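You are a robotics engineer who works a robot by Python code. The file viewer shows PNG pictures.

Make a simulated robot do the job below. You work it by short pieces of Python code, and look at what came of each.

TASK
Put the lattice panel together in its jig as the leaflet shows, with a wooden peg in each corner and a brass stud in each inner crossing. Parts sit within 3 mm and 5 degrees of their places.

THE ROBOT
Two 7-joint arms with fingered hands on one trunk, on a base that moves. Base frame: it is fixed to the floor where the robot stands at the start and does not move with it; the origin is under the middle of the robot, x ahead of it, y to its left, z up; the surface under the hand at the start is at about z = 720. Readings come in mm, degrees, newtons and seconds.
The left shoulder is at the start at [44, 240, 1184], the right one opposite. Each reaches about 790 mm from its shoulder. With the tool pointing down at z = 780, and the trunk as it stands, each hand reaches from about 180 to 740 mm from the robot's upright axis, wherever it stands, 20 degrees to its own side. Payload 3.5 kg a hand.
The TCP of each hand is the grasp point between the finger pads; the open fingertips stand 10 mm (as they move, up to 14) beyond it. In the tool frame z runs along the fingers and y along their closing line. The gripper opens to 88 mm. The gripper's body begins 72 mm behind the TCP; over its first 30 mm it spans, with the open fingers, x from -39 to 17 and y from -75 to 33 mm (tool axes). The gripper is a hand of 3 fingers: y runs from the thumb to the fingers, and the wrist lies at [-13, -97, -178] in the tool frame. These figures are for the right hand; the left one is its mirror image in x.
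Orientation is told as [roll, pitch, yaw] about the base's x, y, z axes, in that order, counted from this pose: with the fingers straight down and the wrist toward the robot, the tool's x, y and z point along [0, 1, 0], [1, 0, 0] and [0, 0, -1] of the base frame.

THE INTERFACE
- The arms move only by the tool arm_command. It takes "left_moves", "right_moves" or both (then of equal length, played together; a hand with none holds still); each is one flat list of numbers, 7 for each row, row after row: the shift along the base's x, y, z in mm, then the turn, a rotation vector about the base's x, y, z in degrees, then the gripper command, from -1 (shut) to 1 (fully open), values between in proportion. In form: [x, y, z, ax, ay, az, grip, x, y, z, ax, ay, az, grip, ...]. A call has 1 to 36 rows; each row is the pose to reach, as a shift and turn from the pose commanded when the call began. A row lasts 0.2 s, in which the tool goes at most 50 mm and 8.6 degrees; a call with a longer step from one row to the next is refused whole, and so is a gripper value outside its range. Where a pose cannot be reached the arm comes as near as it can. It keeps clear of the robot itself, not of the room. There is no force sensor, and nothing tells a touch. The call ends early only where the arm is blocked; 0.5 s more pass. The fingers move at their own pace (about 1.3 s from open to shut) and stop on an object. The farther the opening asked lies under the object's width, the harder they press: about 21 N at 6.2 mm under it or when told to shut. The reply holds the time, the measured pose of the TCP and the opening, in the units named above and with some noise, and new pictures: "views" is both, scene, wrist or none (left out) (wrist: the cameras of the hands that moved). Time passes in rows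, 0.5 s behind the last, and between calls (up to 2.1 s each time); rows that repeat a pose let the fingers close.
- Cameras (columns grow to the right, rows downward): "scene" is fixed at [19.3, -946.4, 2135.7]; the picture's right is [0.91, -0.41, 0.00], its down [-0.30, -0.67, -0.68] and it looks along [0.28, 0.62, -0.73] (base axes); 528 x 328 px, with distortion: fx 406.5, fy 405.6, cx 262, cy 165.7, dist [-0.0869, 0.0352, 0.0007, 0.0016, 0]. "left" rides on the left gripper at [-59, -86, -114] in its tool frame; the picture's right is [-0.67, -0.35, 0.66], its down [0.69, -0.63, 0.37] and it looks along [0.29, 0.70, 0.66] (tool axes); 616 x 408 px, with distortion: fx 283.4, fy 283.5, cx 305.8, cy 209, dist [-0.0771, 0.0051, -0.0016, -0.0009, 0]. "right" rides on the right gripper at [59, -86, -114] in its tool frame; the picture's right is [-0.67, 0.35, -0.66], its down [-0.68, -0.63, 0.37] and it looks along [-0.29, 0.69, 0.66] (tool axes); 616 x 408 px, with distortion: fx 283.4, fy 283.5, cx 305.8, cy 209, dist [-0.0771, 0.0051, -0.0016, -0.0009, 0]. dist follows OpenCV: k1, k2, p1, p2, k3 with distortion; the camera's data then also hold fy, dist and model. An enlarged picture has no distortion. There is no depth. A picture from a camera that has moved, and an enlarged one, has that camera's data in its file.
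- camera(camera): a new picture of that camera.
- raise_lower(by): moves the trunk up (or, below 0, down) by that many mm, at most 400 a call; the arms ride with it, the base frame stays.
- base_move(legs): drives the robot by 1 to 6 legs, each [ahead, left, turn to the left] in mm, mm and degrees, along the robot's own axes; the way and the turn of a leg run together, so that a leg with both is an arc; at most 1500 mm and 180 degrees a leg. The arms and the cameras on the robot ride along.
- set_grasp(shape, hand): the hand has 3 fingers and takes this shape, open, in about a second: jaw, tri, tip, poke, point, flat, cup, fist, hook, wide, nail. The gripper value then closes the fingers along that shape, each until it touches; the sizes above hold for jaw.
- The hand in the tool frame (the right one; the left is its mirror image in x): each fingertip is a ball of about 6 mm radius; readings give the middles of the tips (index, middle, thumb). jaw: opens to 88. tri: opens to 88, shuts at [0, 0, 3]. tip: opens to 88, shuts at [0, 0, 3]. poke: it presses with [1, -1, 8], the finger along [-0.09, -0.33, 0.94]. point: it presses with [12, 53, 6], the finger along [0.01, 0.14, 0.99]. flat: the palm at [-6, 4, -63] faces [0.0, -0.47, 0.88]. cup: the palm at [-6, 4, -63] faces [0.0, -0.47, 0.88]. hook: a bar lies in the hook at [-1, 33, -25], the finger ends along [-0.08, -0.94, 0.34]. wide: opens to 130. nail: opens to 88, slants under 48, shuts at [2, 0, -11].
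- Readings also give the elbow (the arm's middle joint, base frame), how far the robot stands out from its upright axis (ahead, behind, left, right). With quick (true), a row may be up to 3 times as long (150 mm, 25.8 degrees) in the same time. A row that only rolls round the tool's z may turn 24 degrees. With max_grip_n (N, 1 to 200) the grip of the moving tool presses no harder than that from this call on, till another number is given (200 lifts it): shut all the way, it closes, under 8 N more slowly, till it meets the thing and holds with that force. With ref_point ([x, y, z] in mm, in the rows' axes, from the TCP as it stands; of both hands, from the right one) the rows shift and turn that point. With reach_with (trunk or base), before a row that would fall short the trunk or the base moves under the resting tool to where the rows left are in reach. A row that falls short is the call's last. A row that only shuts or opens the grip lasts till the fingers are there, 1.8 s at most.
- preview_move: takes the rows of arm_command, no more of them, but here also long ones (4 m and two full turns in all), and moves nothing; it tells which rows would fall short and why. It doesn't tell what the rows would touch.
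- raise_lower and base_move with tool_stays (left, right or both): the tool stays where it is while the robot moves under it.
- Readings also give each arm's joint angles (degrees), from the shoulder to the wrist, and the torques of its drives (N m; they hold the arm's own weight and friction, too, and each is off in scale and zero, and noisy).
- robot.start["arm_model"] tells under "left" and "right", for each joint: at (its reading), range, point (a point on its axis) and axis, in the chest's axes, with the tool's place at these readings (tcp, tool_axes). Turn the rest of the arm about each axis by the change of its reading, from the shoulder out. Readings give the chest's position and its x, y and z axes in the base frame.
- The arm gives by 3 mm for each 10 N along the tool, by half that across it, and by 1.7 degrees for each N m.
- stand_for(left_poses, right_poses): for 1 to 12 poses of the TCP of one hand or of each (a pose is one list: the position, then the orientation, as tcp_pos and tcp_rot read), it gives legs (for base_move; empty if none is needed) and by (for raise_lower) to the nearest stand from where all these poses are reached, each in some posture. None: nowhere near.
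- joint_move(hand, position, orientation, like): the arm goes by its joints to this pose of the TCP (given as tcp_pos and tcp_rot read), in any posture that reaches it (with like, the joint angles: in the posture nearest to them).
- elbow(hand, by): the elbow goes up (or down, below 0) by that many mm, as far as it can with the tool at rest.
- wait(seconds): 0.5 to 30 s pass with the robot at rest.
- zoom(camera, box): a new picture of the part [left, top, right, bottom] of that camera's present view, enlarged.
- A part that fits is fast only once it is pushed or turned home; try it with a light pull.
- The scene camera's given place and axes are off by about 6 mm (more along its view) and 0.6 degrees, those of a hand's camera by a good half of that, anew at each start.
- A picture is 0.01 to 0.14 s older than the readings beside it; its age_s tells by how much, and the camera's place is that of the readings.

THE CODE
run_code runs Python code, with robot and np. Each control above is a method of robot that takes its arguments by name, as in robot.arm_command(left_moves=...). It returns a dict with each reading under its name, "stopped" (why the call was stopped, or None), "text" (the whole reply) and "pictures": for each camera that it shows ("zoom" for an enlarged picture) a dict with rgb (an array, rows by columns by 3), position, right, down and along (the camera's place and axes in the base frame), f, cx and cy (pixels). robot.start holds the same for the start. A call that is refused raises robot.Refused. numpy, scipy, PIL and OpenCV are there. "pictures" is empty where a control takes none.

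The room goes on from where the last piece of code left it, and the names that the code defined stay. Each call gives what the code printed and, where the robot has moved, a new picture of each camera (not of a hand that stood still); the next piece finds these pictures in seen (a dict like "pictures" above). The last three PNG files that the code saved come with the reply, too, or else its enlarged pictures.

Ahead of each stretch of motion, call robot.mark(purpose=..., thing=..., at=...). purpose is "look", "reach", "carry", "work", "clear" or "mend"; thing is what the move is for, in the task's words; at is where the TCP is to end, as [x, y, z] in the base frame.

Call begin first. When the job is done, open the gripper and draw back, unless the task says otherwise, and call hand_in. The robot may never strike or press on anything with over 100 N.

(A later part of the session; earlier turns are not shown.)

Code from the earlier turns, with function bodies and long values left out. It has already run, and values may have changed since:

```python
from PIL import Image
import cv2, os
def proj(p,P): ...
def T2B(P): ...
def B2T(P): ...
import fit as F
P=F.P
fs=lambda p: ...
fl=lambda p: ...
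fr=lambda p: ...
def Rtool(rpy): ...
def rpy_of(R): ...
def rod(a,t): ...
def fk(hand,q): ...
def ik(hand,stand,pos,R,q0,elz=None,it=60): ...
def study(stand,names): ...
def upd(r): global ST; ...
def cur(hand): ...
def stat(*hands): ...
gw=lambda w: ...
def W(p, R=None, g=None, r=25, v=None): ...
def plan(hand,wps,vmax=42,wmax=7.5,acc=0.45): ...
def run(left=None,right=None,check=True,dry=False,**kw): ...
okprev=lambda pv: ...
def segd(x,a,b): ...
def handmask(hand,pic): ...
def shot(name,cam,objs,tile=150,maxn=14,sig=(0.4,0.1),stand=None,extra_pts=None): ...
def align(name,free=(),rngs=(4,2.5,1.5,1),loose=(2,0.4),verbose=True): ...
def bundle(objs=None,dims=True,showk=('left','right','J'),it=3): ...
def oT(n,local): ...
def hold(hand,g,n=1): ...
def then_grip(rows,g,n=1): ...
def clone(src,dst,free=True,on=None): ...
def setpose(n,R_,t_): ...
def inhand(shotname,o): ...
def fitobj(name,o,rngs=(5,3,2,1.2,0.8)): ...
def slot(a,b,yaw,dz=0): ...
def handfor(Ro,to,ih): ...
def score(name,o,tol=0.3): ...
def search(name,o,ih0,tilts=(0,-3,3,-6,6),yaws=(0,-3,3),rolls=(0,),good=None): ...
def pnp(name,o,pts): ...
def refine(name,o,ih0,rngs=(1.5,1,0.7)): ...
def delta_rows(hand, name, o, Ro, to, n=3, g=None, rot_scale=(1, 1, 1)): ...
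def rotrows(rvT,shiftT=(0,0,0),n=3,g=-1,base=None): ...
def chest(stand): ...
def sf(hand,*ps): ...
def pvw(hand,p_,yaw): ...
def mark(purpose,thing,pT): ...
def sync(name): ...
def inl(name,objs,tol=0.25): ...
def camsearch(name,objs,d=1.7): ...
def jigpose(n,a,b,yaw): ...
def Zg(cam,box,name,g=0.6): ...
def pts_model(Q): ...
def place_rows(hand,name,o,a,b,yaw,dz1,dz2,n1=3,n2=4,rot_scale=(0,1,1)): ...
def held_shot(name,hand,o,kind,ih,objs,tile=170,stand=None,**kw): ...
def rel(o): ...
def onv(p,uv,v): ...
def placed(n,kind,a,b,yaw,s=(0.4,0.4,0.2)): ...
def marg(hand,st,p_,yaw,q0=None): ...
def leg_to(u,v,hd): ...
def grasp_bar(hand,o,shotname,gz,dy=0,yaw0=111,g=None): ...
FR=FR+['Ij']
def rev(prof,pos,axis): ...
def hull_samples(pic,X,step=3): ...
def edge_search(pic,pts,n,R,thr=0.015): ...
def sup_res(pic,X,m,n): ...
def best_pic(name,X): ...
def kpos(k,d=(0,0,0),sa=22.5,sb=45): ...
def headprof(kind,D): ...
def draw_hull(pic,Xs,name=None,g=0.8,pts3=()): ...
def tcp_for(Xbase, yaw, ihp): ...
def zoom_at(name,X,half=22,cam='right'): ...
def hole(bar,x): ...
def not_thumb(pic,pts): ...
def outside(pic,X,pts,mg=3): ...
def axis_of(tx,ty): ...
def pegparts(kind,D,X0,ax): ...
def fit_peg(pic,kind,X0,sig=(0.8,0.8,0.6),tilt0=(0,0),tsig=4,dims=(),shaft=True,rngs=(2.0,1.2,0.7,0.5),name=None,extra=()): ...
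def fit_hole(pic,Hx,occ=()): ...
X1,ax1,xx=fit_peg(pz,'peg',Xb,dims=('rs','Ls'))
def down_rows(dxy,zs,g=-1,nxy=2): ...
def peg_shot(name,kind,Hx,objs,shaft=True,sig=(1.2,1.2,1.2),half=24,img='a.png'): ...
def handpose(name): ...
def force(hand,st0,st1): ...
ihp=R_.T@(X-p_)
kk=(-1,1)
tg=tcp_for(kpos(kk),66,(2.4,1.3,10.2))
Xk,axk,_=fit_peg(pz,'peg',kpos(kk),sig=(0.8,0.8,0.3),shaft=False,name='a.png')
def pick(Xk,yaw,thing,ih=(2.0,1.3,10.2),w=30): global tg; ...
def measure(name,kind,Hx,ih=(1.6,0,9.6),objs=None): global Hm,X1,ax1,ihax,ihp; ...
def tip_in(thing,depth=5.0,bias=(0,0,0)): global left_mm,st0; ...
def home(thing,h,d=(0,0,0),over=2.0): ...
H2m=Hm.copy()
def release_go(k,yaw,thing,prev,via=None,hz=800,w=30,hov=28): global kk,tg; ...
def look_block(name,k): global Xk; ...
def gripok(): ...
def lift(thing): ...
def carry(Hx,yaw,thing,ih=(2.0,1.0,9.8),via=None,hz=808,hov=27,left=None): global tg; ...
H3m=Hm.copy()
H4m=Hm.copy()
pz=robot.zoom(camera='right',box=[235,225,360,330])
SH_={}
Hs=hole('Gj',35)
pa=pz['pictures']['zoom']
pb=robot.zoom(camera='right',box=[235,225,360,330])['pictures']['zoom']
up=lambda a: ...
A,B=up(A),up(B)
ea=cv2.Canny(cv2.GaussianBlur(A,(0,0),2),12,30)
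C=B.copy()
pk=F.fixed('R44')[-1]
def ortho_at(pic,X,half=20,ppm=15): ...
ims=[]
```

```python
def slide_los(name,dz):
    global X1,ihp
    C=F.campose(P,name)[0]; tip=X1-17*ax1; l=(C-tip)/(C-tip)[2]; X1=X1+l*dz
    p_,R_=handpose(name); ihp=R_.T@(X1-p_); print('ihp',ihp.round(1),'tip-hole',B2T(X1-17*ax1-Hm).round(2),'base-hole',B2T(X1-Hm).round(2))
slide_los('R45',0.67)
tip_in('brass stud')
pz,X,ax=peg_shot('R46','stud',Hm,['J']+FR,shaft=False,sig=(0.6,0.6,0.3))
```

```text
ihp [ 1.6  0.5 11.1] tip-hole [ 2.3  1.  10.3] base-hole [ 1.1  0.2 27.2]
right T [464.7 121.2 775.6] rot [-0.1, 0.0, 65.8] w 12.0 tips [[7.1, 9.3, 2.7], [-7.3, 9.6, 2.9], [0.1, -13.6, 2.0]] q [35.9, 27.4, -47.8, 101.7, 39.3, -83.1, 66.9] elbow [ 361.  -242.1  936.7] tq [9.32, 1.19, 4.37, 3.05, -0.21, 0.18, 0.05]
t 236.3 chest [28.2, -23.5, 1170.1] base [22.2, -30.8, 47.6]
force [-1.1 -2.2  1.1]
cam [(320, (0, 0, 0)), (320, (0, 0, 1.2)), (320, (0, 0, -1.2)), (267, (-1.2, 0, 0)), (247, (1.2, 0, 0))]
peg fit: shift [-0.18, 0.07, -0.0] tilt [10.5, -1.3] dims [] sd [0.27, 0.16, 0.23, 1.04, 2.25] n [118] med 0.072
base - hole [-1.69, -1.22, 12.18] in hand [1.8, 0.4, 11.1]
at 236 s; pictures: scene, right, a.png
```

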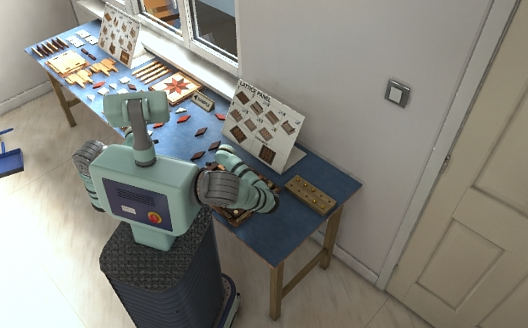

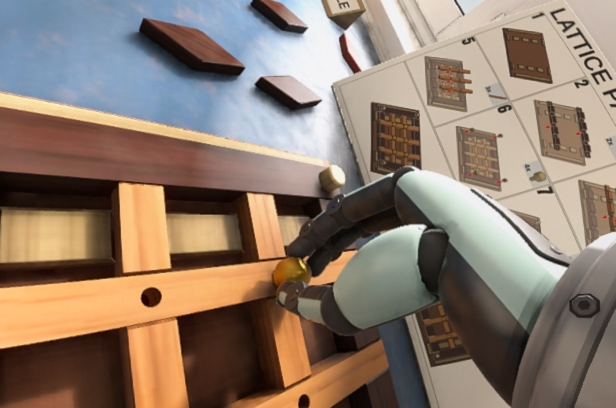

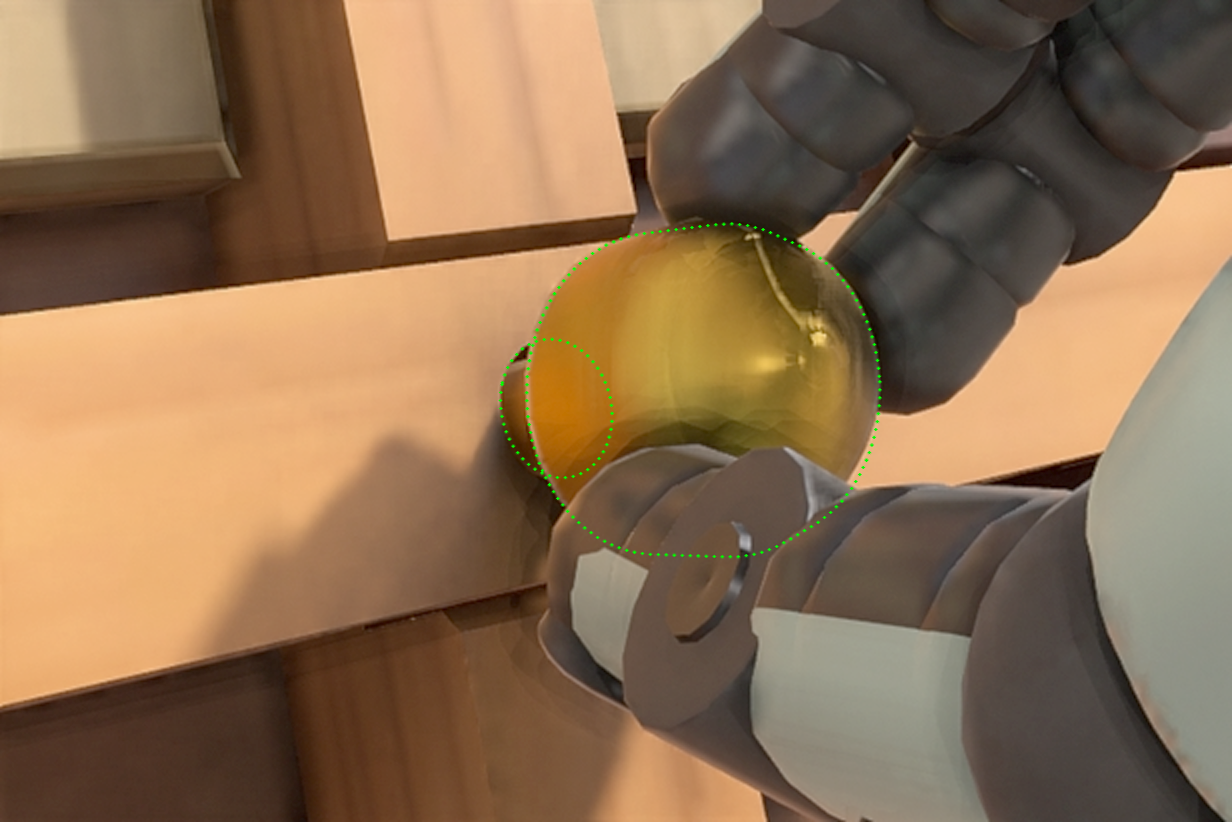

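```python
home('brass stud',12.2,(1.5,1.2,0))
pz,X,ax=peg_shot('R47','stud',Hm,['J']+FR,shaft=False,sig=(0.6,0.6,1.0)); SH_['G+']=Hm.copy()
```

```text
right T [465.3 121.5 763.6] rot [-0.1, -0.1, 65.7] w 12.0 tips [[7.1, 9.3, 2.7], [-7.3, 9.6, 2.9], [0.1, -13.6, 2.0]] q [35.6, 26.9, -48.5, 99.4, 37.5, -80.3, 65.9] elbow [ 356.6 -242.7  935.8] tq [7.99, 1.08, 2.96, 1.46, 0.25, -0.12, -0.06]
t 237.6 chest [26.8, -23.8, 1169.3] base [22.2, -30.8, 47.6]
force [-2.  -4.5  7.2]
cam [(307, (0, 0, 1.2)), (306, (0, 0, 0)), (306, (0, 0, -1.2)), (274, (-1.2, 0, 0)), (250, (1.2, 0, 0))]
peg fit: shift [0.29, 0.1, -0.06] tilt [8.1, 0.6] dims [] sd [0.38, 0.25, 0.39, 1.18, 1.63] n [118] med 0.049
base - hole [-0.4, 0.05, 0.12] in hand [1.5, 0.8, 11.2]
at 238 s; pictures: scene, right, a.png
```

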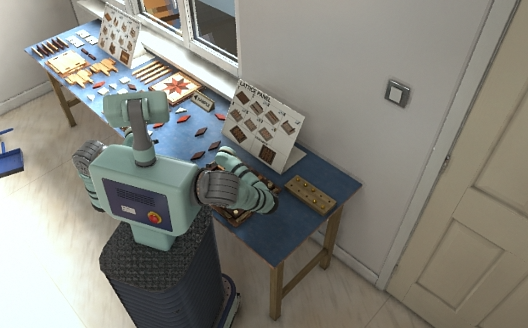

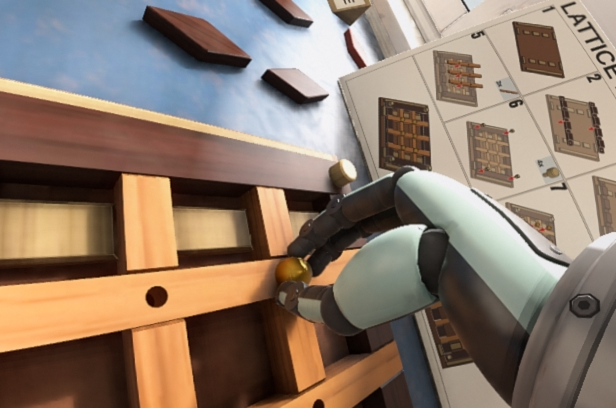

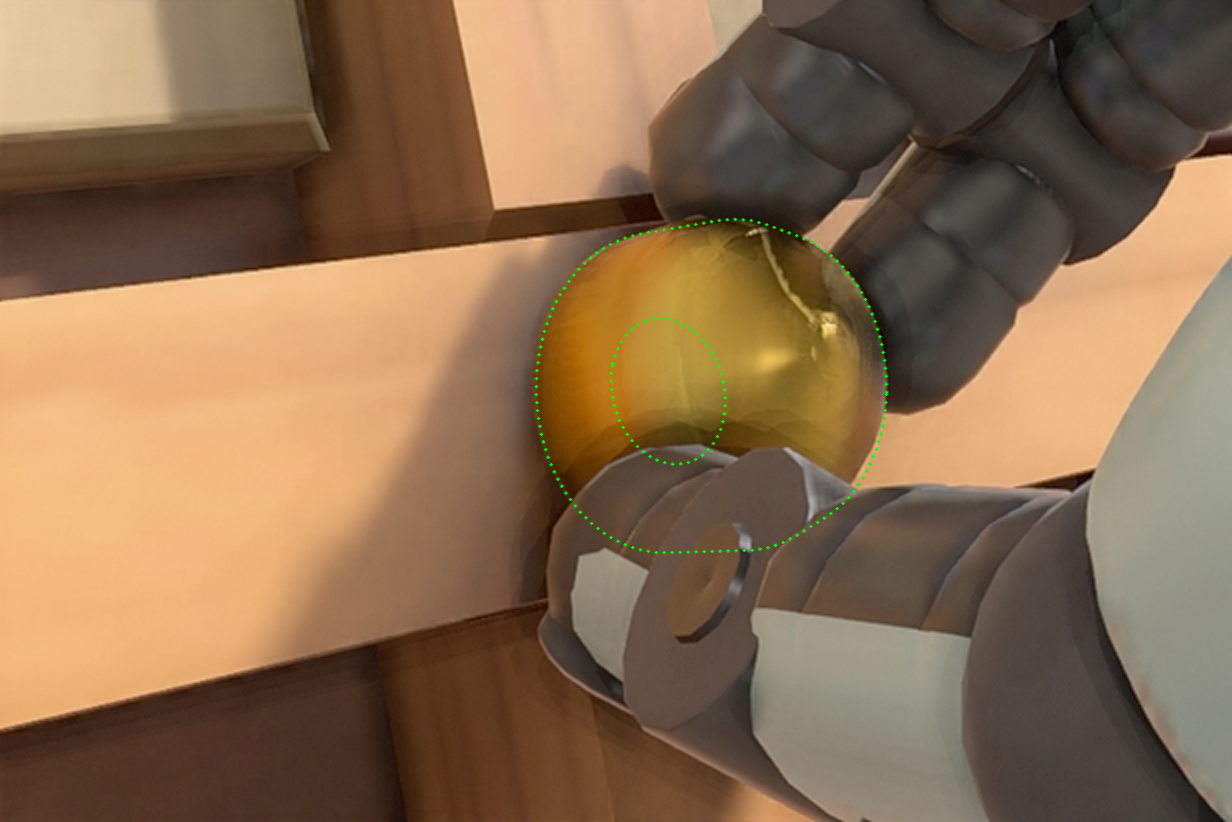

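```python
release_go((-1,-1),66,'brass stud','brass stud',hz=800)
look_block('R48',kk)
```

```text
right T [ 615.4 -285.9  779.5] rot [0.3, -0.2, 66.2] w 28.1 tips [[6.7, 19.6, 3.8], [-6.8, 21.1, 3.9], [-1.7, -21.3, 2.7]] q [9.5, 78.7, -29.7, 86.7, 105.2, -31.9, -18.8] elbow [ 324.7 -474.6 1094.9] tq [5.81, 12.4, 4.97, 0.33, 0.19, 0.4, 0.06]
t 242.5 chest [28.5, -26.9, 1170.8] base [22.2, -30.8, 47.6]
cam [(155, (0, 0, 0)), (154, (0, 1.2, 0)), (154, (0, 0, 1.2)), (149, (0, 0, -1.2)), (148, (0, -1.2, 0))]
sync [ 616.1 -286.   781.3]
peg fit: shift [0.1, 0.18, -0.03] tilt [0.2, 0.1] dims [] sd [0.11, 0.07, 0.17, 0.28, 0.29] n [163] med 0.080
at 242 s; pictures: scene, right, a.png
```

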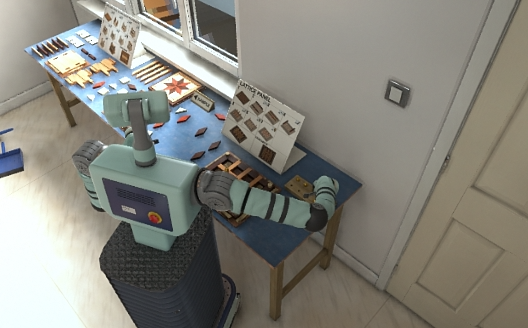

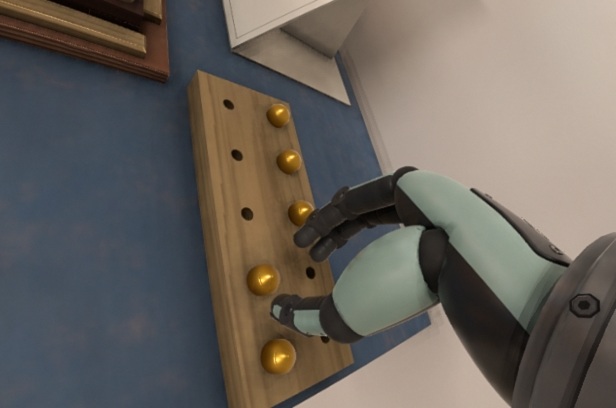

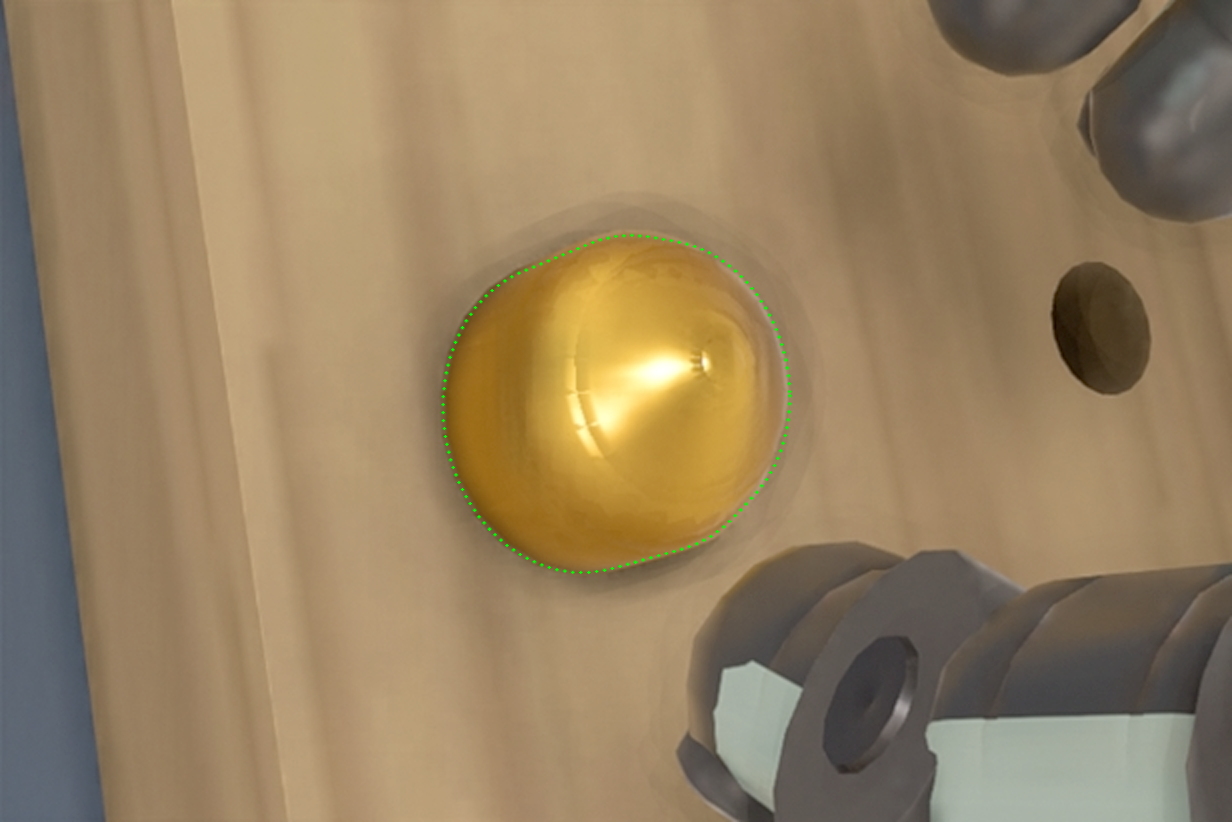

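```python
pick(np.r_[Xk[:2],kpos(kk)[2]],66,'brass stud',ih=(2.0,1.7,9.7))
pa=robot.zoom(camera='right',box=[235,225,360,330])
if gripok(): lift('brass stud')
pz=robot.zoom(camera='right',box=[235,225,360,330])
```

```text
right T [ 614.4 -285.3  752.2] rot [-0.1, -0.2, 66.1] w 12.8 tips [[6.7, 11.4, 4.4], [-7.2, 11.8, 4.3], [0.0, -15.4, 2.7]] q [9.9, 74.6, -30.9, 83.5, 102.9, -30.6, -21.0] elbow [ 326.6 -464.2 1075.1] tq [4.8, 11.56, 4.67, 0.05, 0.22, -0.16, -0.07]
t 244.2 chest [28.2, -26.8, 1170.8] base [22.2, -30.8, 47.6]
right T [ 614.6 -283.4  778.2] rot [-0.1, -0.1, 66.2] w 10.5 tips [[8.4, 10.2, 3.8], [-7.0, 9.7, 2.9], [0.1, -14.3, 2.7]] q [9.2, 78.7, -30.0, 87.5, 103.2, -31.1, -17.4] elbow [ 325.6 -471.9 1096.2] tq [5.74, 11.42, 5.46, -0.07, 0.38, 0.31, -0.04]
t 245.8 chest [28.5, -26.9, 1170.8] base [22.2, -30.9, 47.6]
at 246 s; pictures: scene, right, 1034_zoom.png, 1037_zoom.png
```

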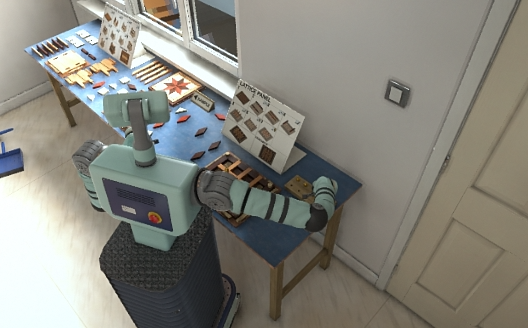

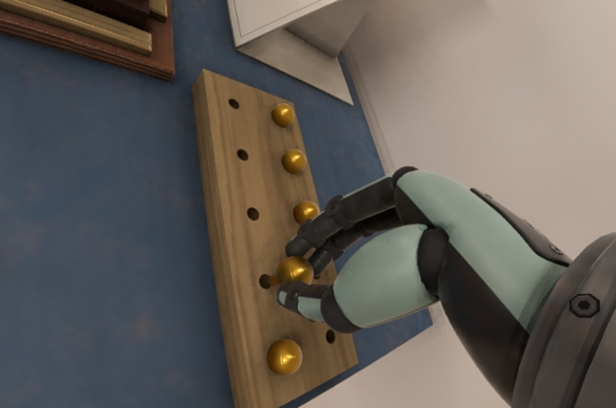

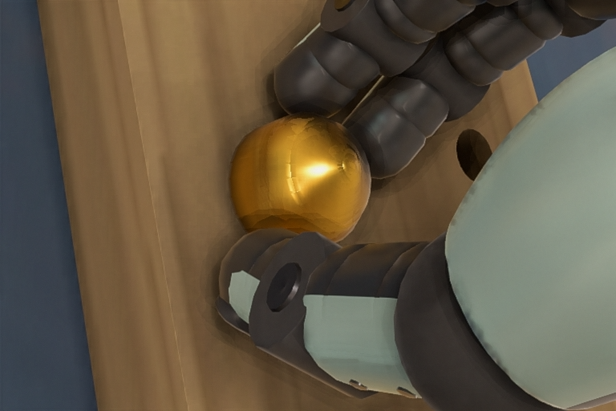

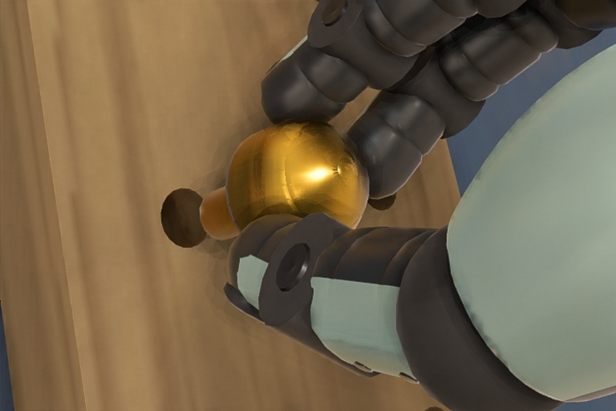

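```python
def shadow_view(name,img='b.png'):
    t=B2T(X1-17*ax1-Hm); right=t[0]+2.5-0.8*t[2]; top=t[1]+1.6-0.8*t[2]
    im=ortho_at(F.fixed(name)[-1],Hm+T2B([-4,-8,0]),half=20,ppm=20).copy(); im=(255*(im/255.)**0.8).astype(np.uint8)
    x=int(round((right+24)*20)); y=int(round((12-top)*20))
    for k in (-2,-1,0,1,2):
        c=(0,255,0) if k==0 else (0,160,255)
        im[y+20:y+120:(2 if k==0 else 6),x+20*k]=c; im[y+20*k,x-120:x-20:(2 if k==0 else 6)]=c
    Image.fromarray(im).save(img)
def check_seated(name,kind,Hx,img='c.png'):
    pz=zoom_at(name,Hx+[0,0,5],22); X,ax,_=fit_peg(pz,kind,Hx,sig=(0.4,0.4,1.5),tsig=1.0,shaft=False,name=img); return X
Hs=hole('Gj',-35); print(B2T(Hs))
carry(Hs,66,'brass stud',ih=(1.4,0.3,10.2),hz=806)
measure('R49','stud',Hs,ih=(1.4,0.3,10.2)); print('sync',B2T(cur('right')[0]),'target',tg); shadow_view('R49')
```

```text
[395.8 121.9 753.2]
right T [395.8 122.4 790.3] rot [0.2, 0.0, 66.2] w 10.6 tips [[7.6, 10.6, 3.2], [-7.0, 9.7, 2.9], [0.1, -14.3, 2.7]] q [30.9, 23.8, -50.7, 112.3, 36.5, -95.0, 75.2] elbow [ 332.4 -240.6  915.2] tq [7.73, 0.6, 3.67, 3.38, -0.2, 0.24, 0.02]
t 249.2 chest [27.1, -24.5, 1171.9] base [22.2, -30.8, 47.6]
cam [(390, (0, 0, 1.2)), (389, (0, 0, 0)), (388, (0, 0, -1.2)), (305, (1.2, 0, 0)), (283, (-1.2, 0, 0))]
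peg fit: shift [0.94, 0.57, -1.65] tilt [4.0, -1.6] dims [] sd [0.23, 0.14, 0.32, 0.27, 0.27] n [107, 52] med 0.093
hole shift [-0.27, -0.07, 0.0] 81
ihp [ 1.1  1.4 11.9] axis T [-5.2 -5.6 99.7] tip-hole [0.6 1.3 9.4] base-hole [-0.3  0.4 26.3]
sync [395.1 120.4 791.4] target [396.6 120.7 790.4]
at 249 s; pictures: scene, right, a.png, b.png
```

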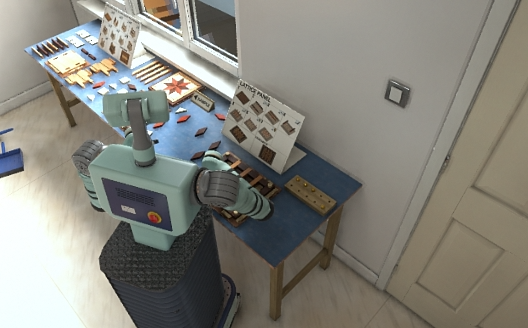

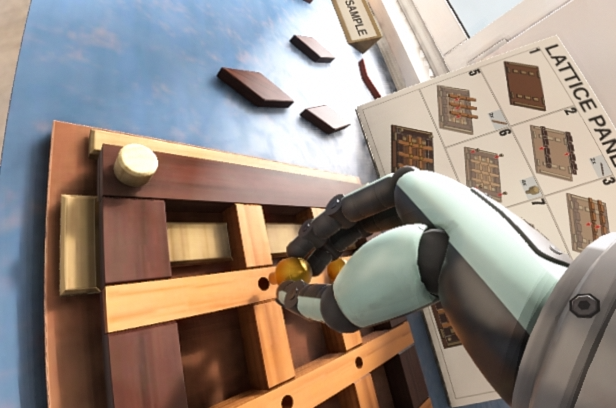

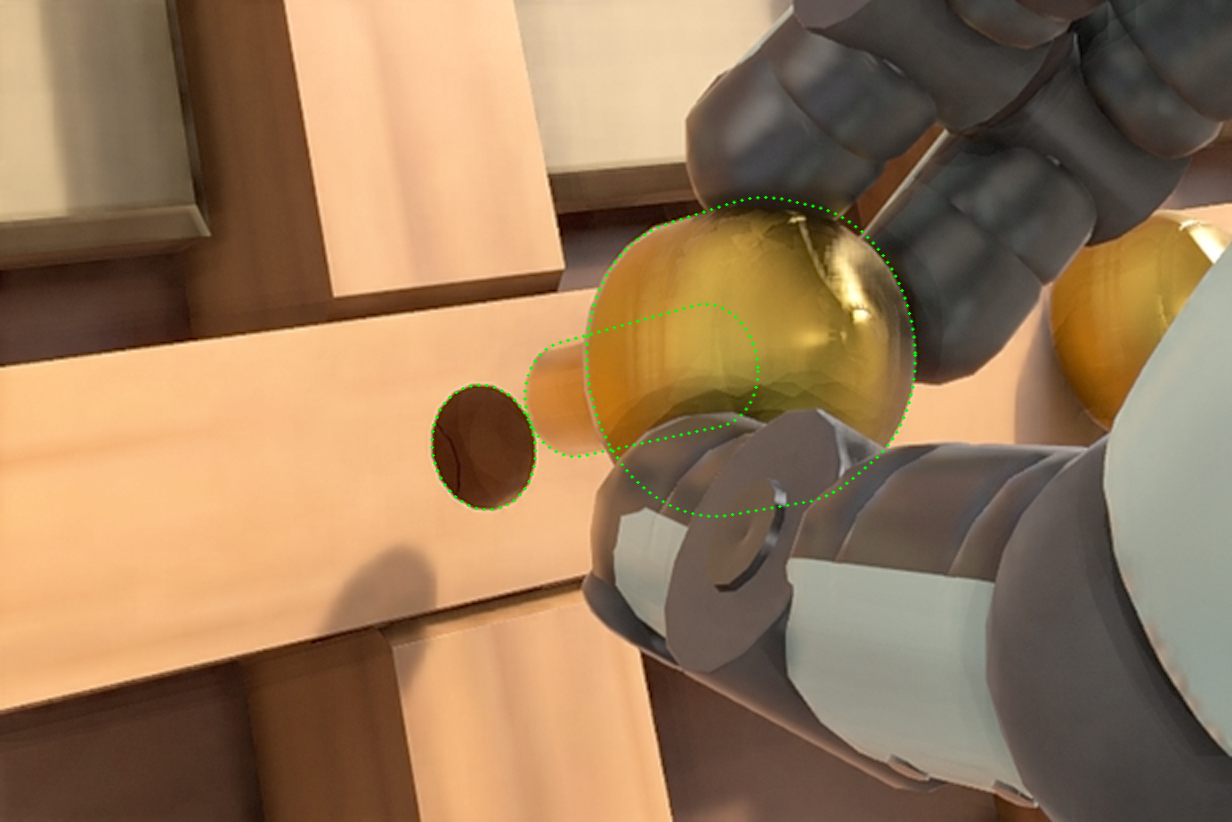

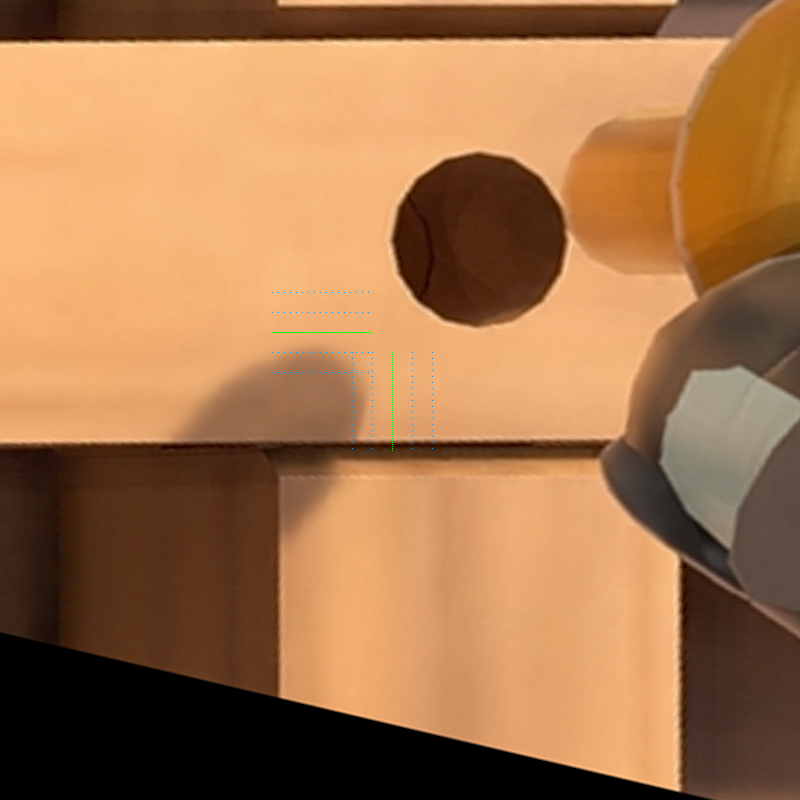

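```python
slide_los('R49',0.75)
tip_in('brass stud',bias=(0.1,0.2,0))
pz,X,ax=peg_shot('R50','stud',Hm,['J']+FR,shaft=False,sig=(0.6,0.6,0.3))
```

```text
ihp [ 1.5  0.9 11.1] tip-hole [ 0.1  1.2 10.1] base-hole [-0.8  0.3 27.1]
right T [394.1 120.  775.1] rot [0.2, 0.0, 65.7] w 10.5 tips [[8.2, 10.8, 2.9], [-7.0, 9.7, 2.9], [0.2, -13.7, 2.1]] q [30.0, 23.9, -51.8, 110.5, 34.0, -92.1, 74.9] elbow [ 327.9 -246.3  913.7] tq [7.21, 0.31, 3.38, 3.11, -0.14, 0.2, 0.03]
t 250.5 chest [27.0, -24.4, 1171.9] base [22.2, -30.8, 47.6]
force [ 0.3 -0.6  1.3]
cam [(373, (0, 0, 1.2)), (371, (0, 0, 0)), (370, (0, 0, -1.2)), (286, (1.2, 0, 0)), (263, (-1.2, 0, 0))]
peg fit: shift [-0.16, 0.25, 0.07] tilt [9.8, 0.3] dims [] sd [0.27, 0.19, 0.24, 1.39, 1.77] n [120] med 0.109
base - hole [-1.45, -1.4, 12.34] in hand [1.8, 1.0, 11.0]
at 250 s; pictures: scene, right, a.png
```

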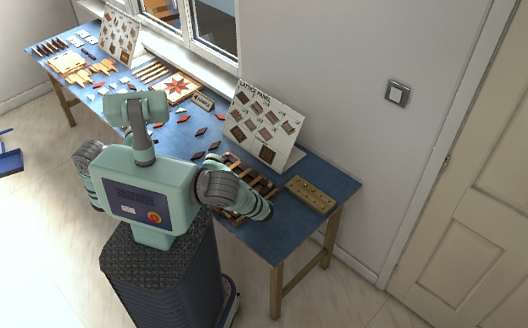

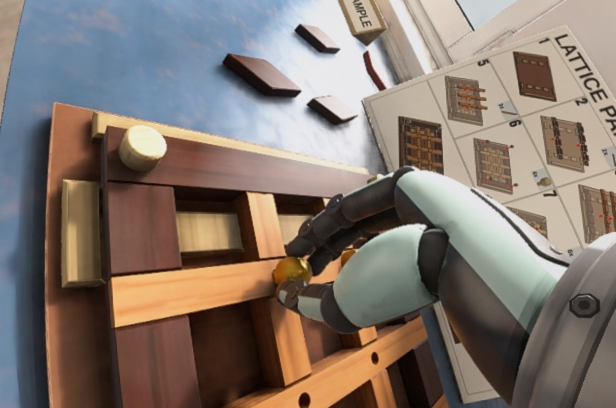

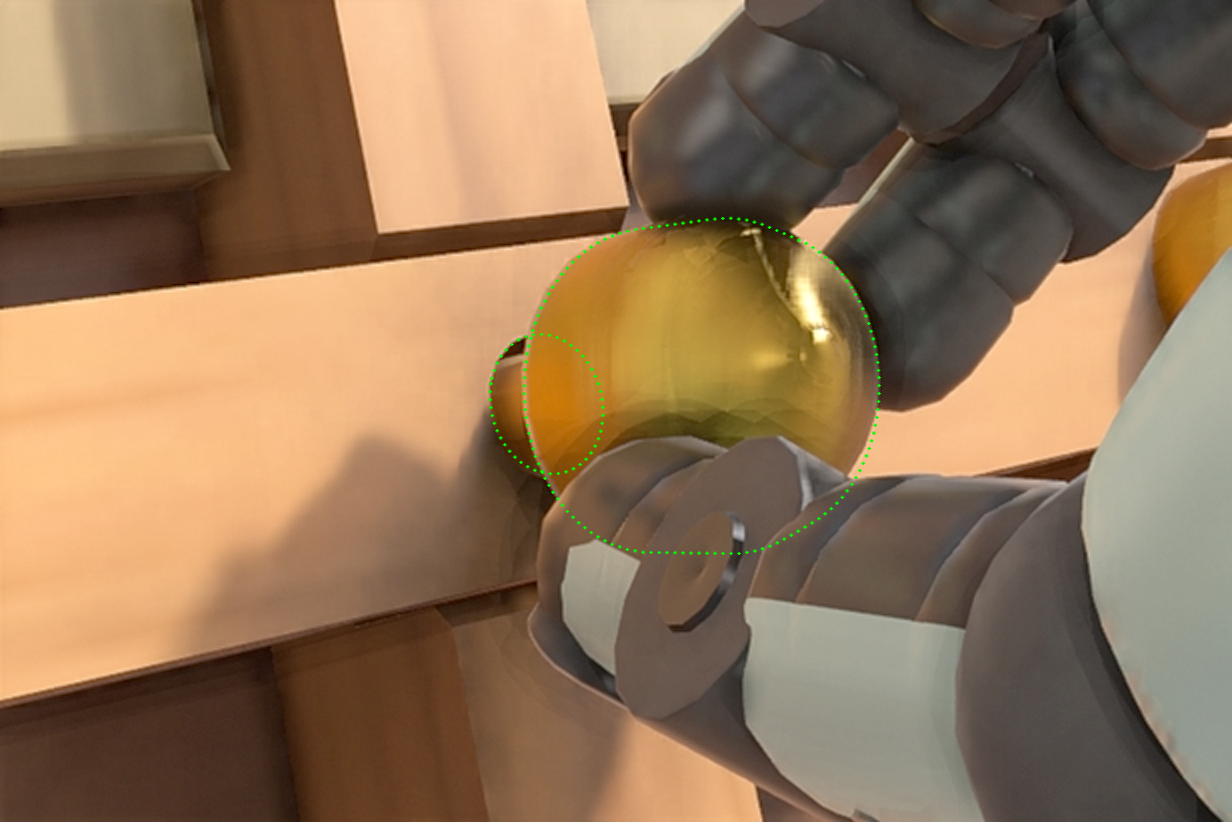

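```python
home('brass stud',12.3,(1.3,1.4,0))
pz,X,ax=peg_shot('R51','stud',Hm,['J']+FR,shaft=False,sig=(0.6,0.6,1.0)); SH_['G-']=Hm.copy()
```

```text
right T [397.2 121.5 762.5] rot [0.2, 0.1, 65.6] w 11.5 tips [[7.9, 11.4, 2.7], [-7.3, 11.0, 2.9], [0.2, -13.7, 2.1]] q [29.9, 23.7, -52.6, 108.0, 32.1, -88.8, 74.2] elbow [ 329.2 -242.1  915.1] tq [6.05, 0.31, 2.5, 1.97, 0.22, -0.2, -0.05]
t 251.8 chest [26.9, -24.3, 1172.3] base [22.2, -30.8, 47.6]
force [ 0.5 -1.5  5.3]
cam [(336, (0, 0, 1.2)), (332, (0, 0, 0)), (331, (0, 0, -1.2)), (259, (1.2, 0, 0)), (245, (-1.2, 0, 0))]
peg fit: shift [0.48, 0.24, 0.27] tilt [6.3, -0.5] dims [] sd [0.38, 0.24, 0.38, 1.17, 1.84] n [119] med 0.048
base - hole [0.92, 0.31, -0.47] in hand [1.3, 1.4, 10.8]
at 252 s; pictures: scene, right, a.png
```

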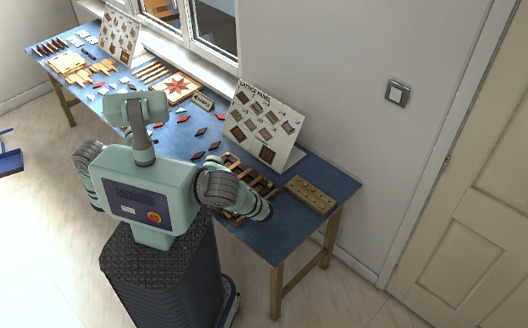

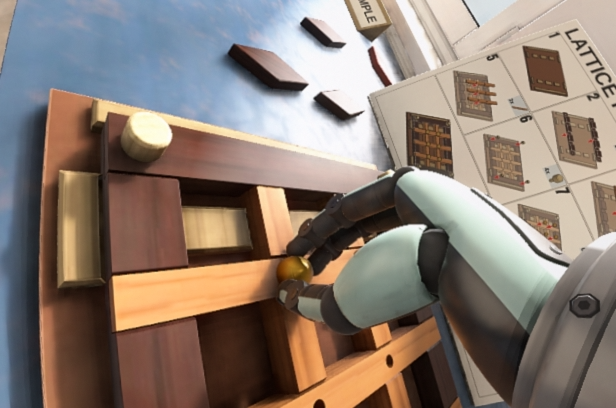

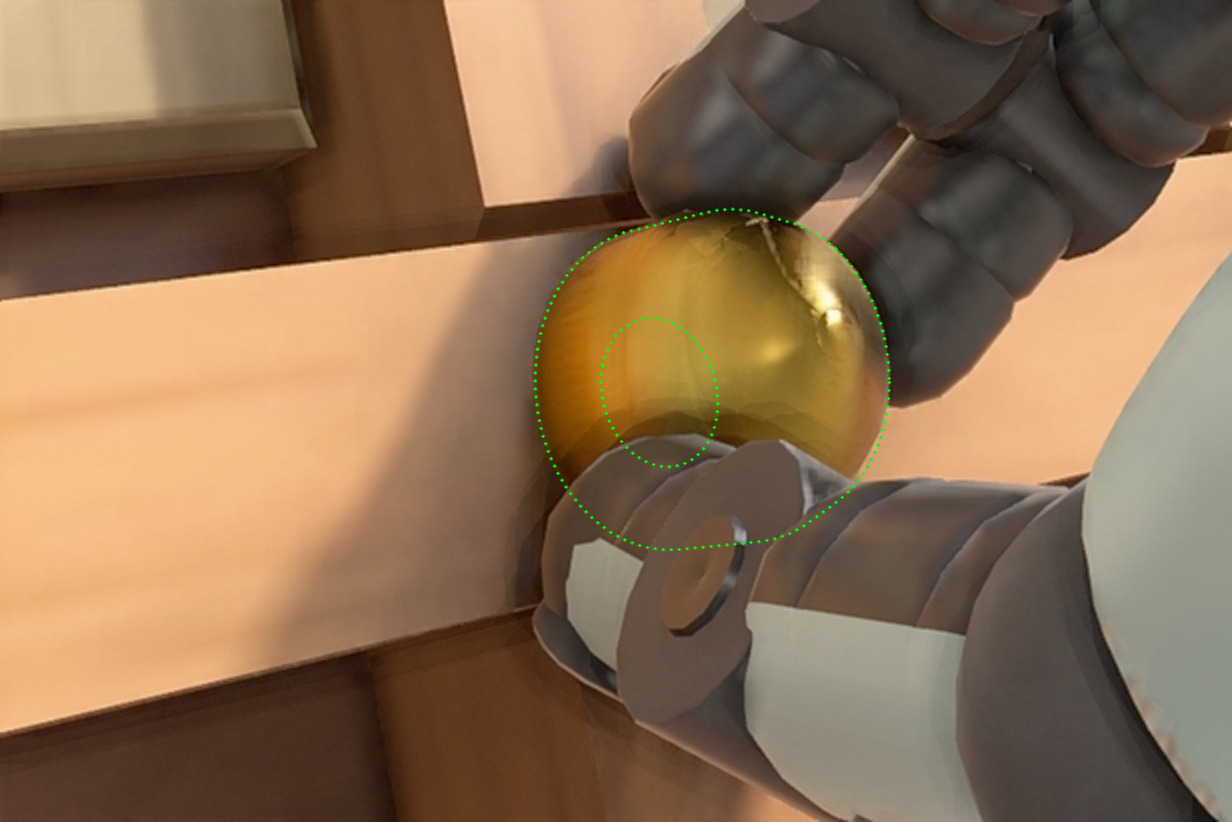

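```python
release_go((-1,-2),66,'brass stud','brass stud',hz=800)
look_block('R52',kk)
```

```text
right T [ 613.4 -329.4  782.6] rot [-0.1, -0.2, 66.1] w 29.5 tips [[6.2, 20.3, 3.0], [-7.2, 20.8, 3.5], [0.0, -20.8, 2.9]] q [6.0, 82.5, -30.3, 83.1, 121.8, -30.0, -35.6] elbow [ 318.6 -481.6 1113.4] tq [4.78, 12.96, 5.35, -0.13, 0.25, 0.29, 0.06]
t 257.8 chest [28.1, -25.9, 1170.1] base [22.2, -30.8, 47.6]
cam [(146, (0, 0, 0)), (146, (0, 0, 1.2)), (146, (0, 0, -1.2)), (138, (0, -1.2, 0)), (138, (1.2, -1.2, 0))]
sync [ 613.7 -330.8  782.6]
peg fit: shift [0.14, 0.03, -0.09] tilt [0.1, 0.1] dims [] sd [0.11, 0.07, 0.17, 0.28, 0.29] n [151] med 0.082
at 258 s; pictures: scene, right, a.png
```

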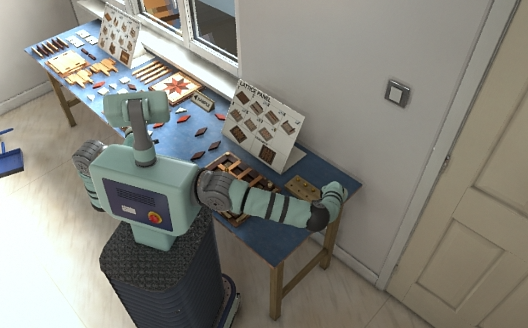

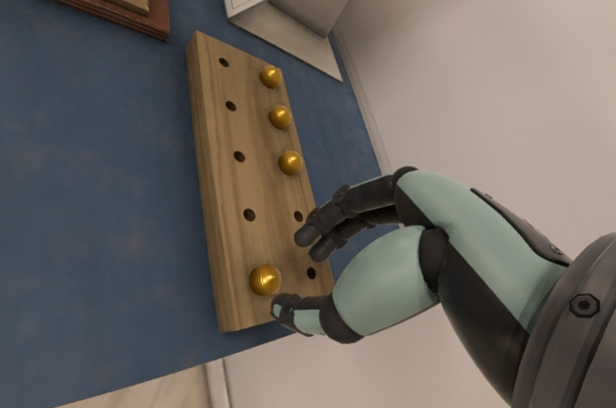

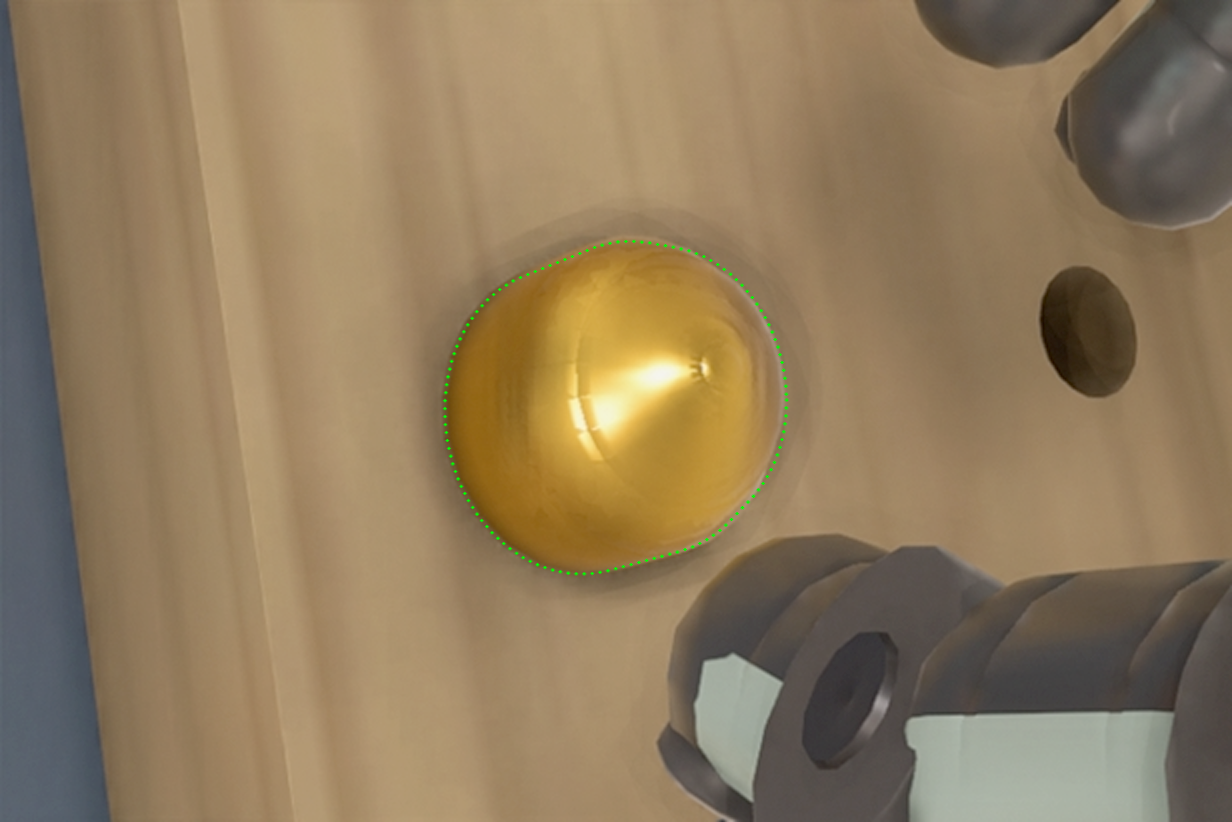

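```python
pick(np.r_[Xk[:2],kpos(kk)[2]],66,'brass stud',ih=(2.0,1.7,9.9))
pa=robot.zoom(camera='right',box=[235,225,360,330])
if gripok(): lift('brass stud')
pz=robot.zoom(camera='right',box=[235,225,360,330])
```

```text
right T [ 613.4 -329.3  752.1] rot [-0.1, -0.1, 66.1] w 16.5 tips [[7.0, 14.5, 2.8], [-6.9, 12.5, 4.7], [-0.2, -16.9, 3.3]] q [7.2, 77.2, -30.7, 78.5, 120.4, -30.7, -38.5] elbow [ 321.5 -475.6 1086. ] tq [4.78, 12.1, 4.49, 0.02, 0.26, 0.16, 0.04]
t 259.6 chest [27.6, -26.1, 1170.1] base [22.2, -30.8, 47.6]
right T [ 614.6 -330.3  777.3] rot [-0.1, -0.2, 66.1] w 12.0 tips [[6.8, 12.5, 3.3], [-6.7, 11.0, 4.1], [0.0, -12.7, 2.3]] q [5.9, 81.5, -29.6, 82.5, 121.0, -30.5, -35.5] elbow [ 320.4 -479.7 1110.5] tq [5.22, 12.31, 5.02, -0.52, 0.36, 0.23, 0.07]
t 261.3 chest [28.0, -26.0, 1170.1] base [22.2, -30.8, 47.6]
at 261 s; pictures: scene, right, 1088_zoom.png, 1091_zoom.png
```

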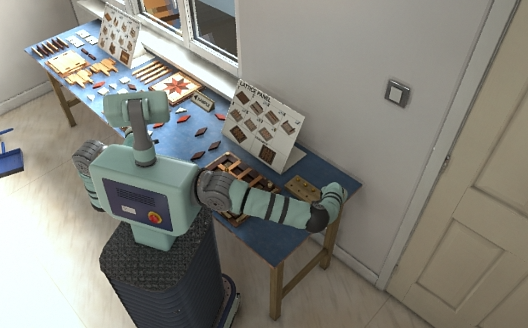

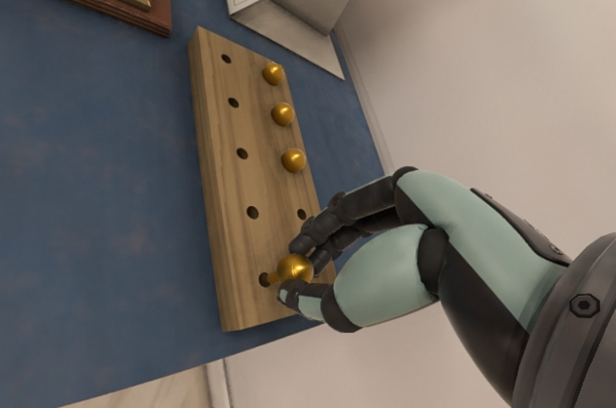

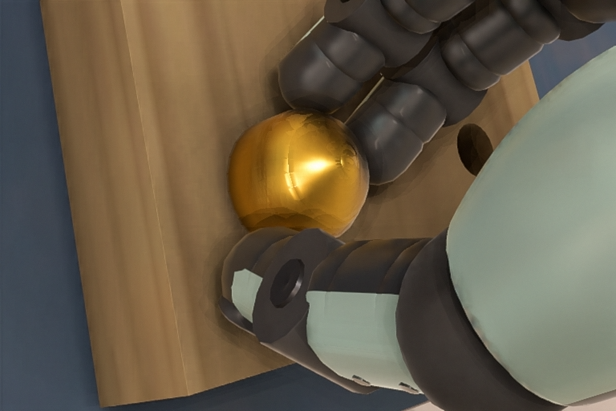

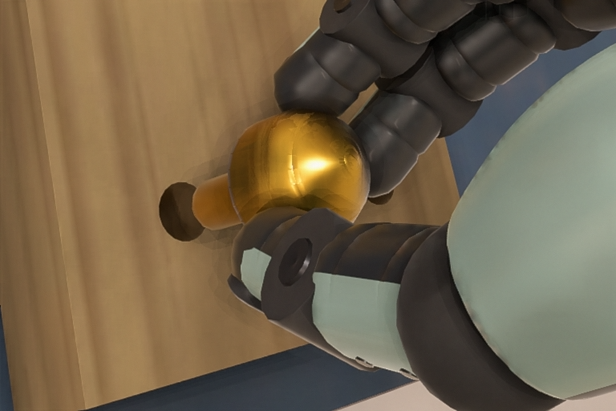

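```python
Hs=hole('Hj',35); print(B2T(Hs))
carry(Hs,66,'brass stud',ih=(1.5,1.5,10.8),hz=806)
measure('R53','stud',Hs,ih=(1.5,1.5,10.8)); print('sync',B2T(cur('right')[0]),'target',tg); shadow_view('R53')
X=check_seated('R53','stud',SH_['G-'],img=None); X=check_seated('R53','stud',SH_['G+'])
```

```text
[465.9  51.9 753.2]
right T [465.5  49.8 791.1] rot [0.3, 0.0, 66.2] w 11.4 tips [[6.8, 12.5, 3.3], [-8.5, 10.1, 4.6], [-1.5, -12.8, 2.5]] q [32.2, 41.8, -48.3, 114.1, 43.8, -80.6, 69.1] elbow [ 369.  -315.4  963.7] tq [7.88, 3.94, 4.37, 2.77, -0.15, 0.14, 0.01]
t 264.9 chest [27.4, -24.3, 1170.9] base [22.2, -30.8, 47.6]
cam [(494, (0, 0, 0)), (493, (0, 0, 1.2)), (488, (0, 0, -1.2)), (383, (1.2, 0, 0)), (371, (-1.2, 0, 0))]
peg fit: shift [-0.2, -0.03, 0.3] tilt [-1.1, 1.8] dims [] sd [0.25, 0.16, 0.33, 0.3, 0.31] n [116, 59] med 0.116
hole shift [0.03, 0.03, 0.0] 75
ihp [ 1.6  1.3 10.5] axis T [ 3.7  0.7 99.9] tip-hole [-2.  -0.3 12. ] base-hole [-1.4 -0.2 29. ]
sync [464.8  49.7 792.7] target [465.9  49.8 791. ]
peg fit: shift [0.41, -0.03, -0.75] tilt [0.0, -0.4] dims [] sd [0.04, 0.15, 0.28, 0.89, 0.45] n [194] med 0.087
peg fit: shift [-0.38, -0.36, -0.26] tilt [-0.0, -0.8] dims [] sd [0.16, 0.23, 0.29, 0.72, 0.66] n [184] med 0.125
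at 265 s; pictures: scene, right, a.png, b.png, c.png
```

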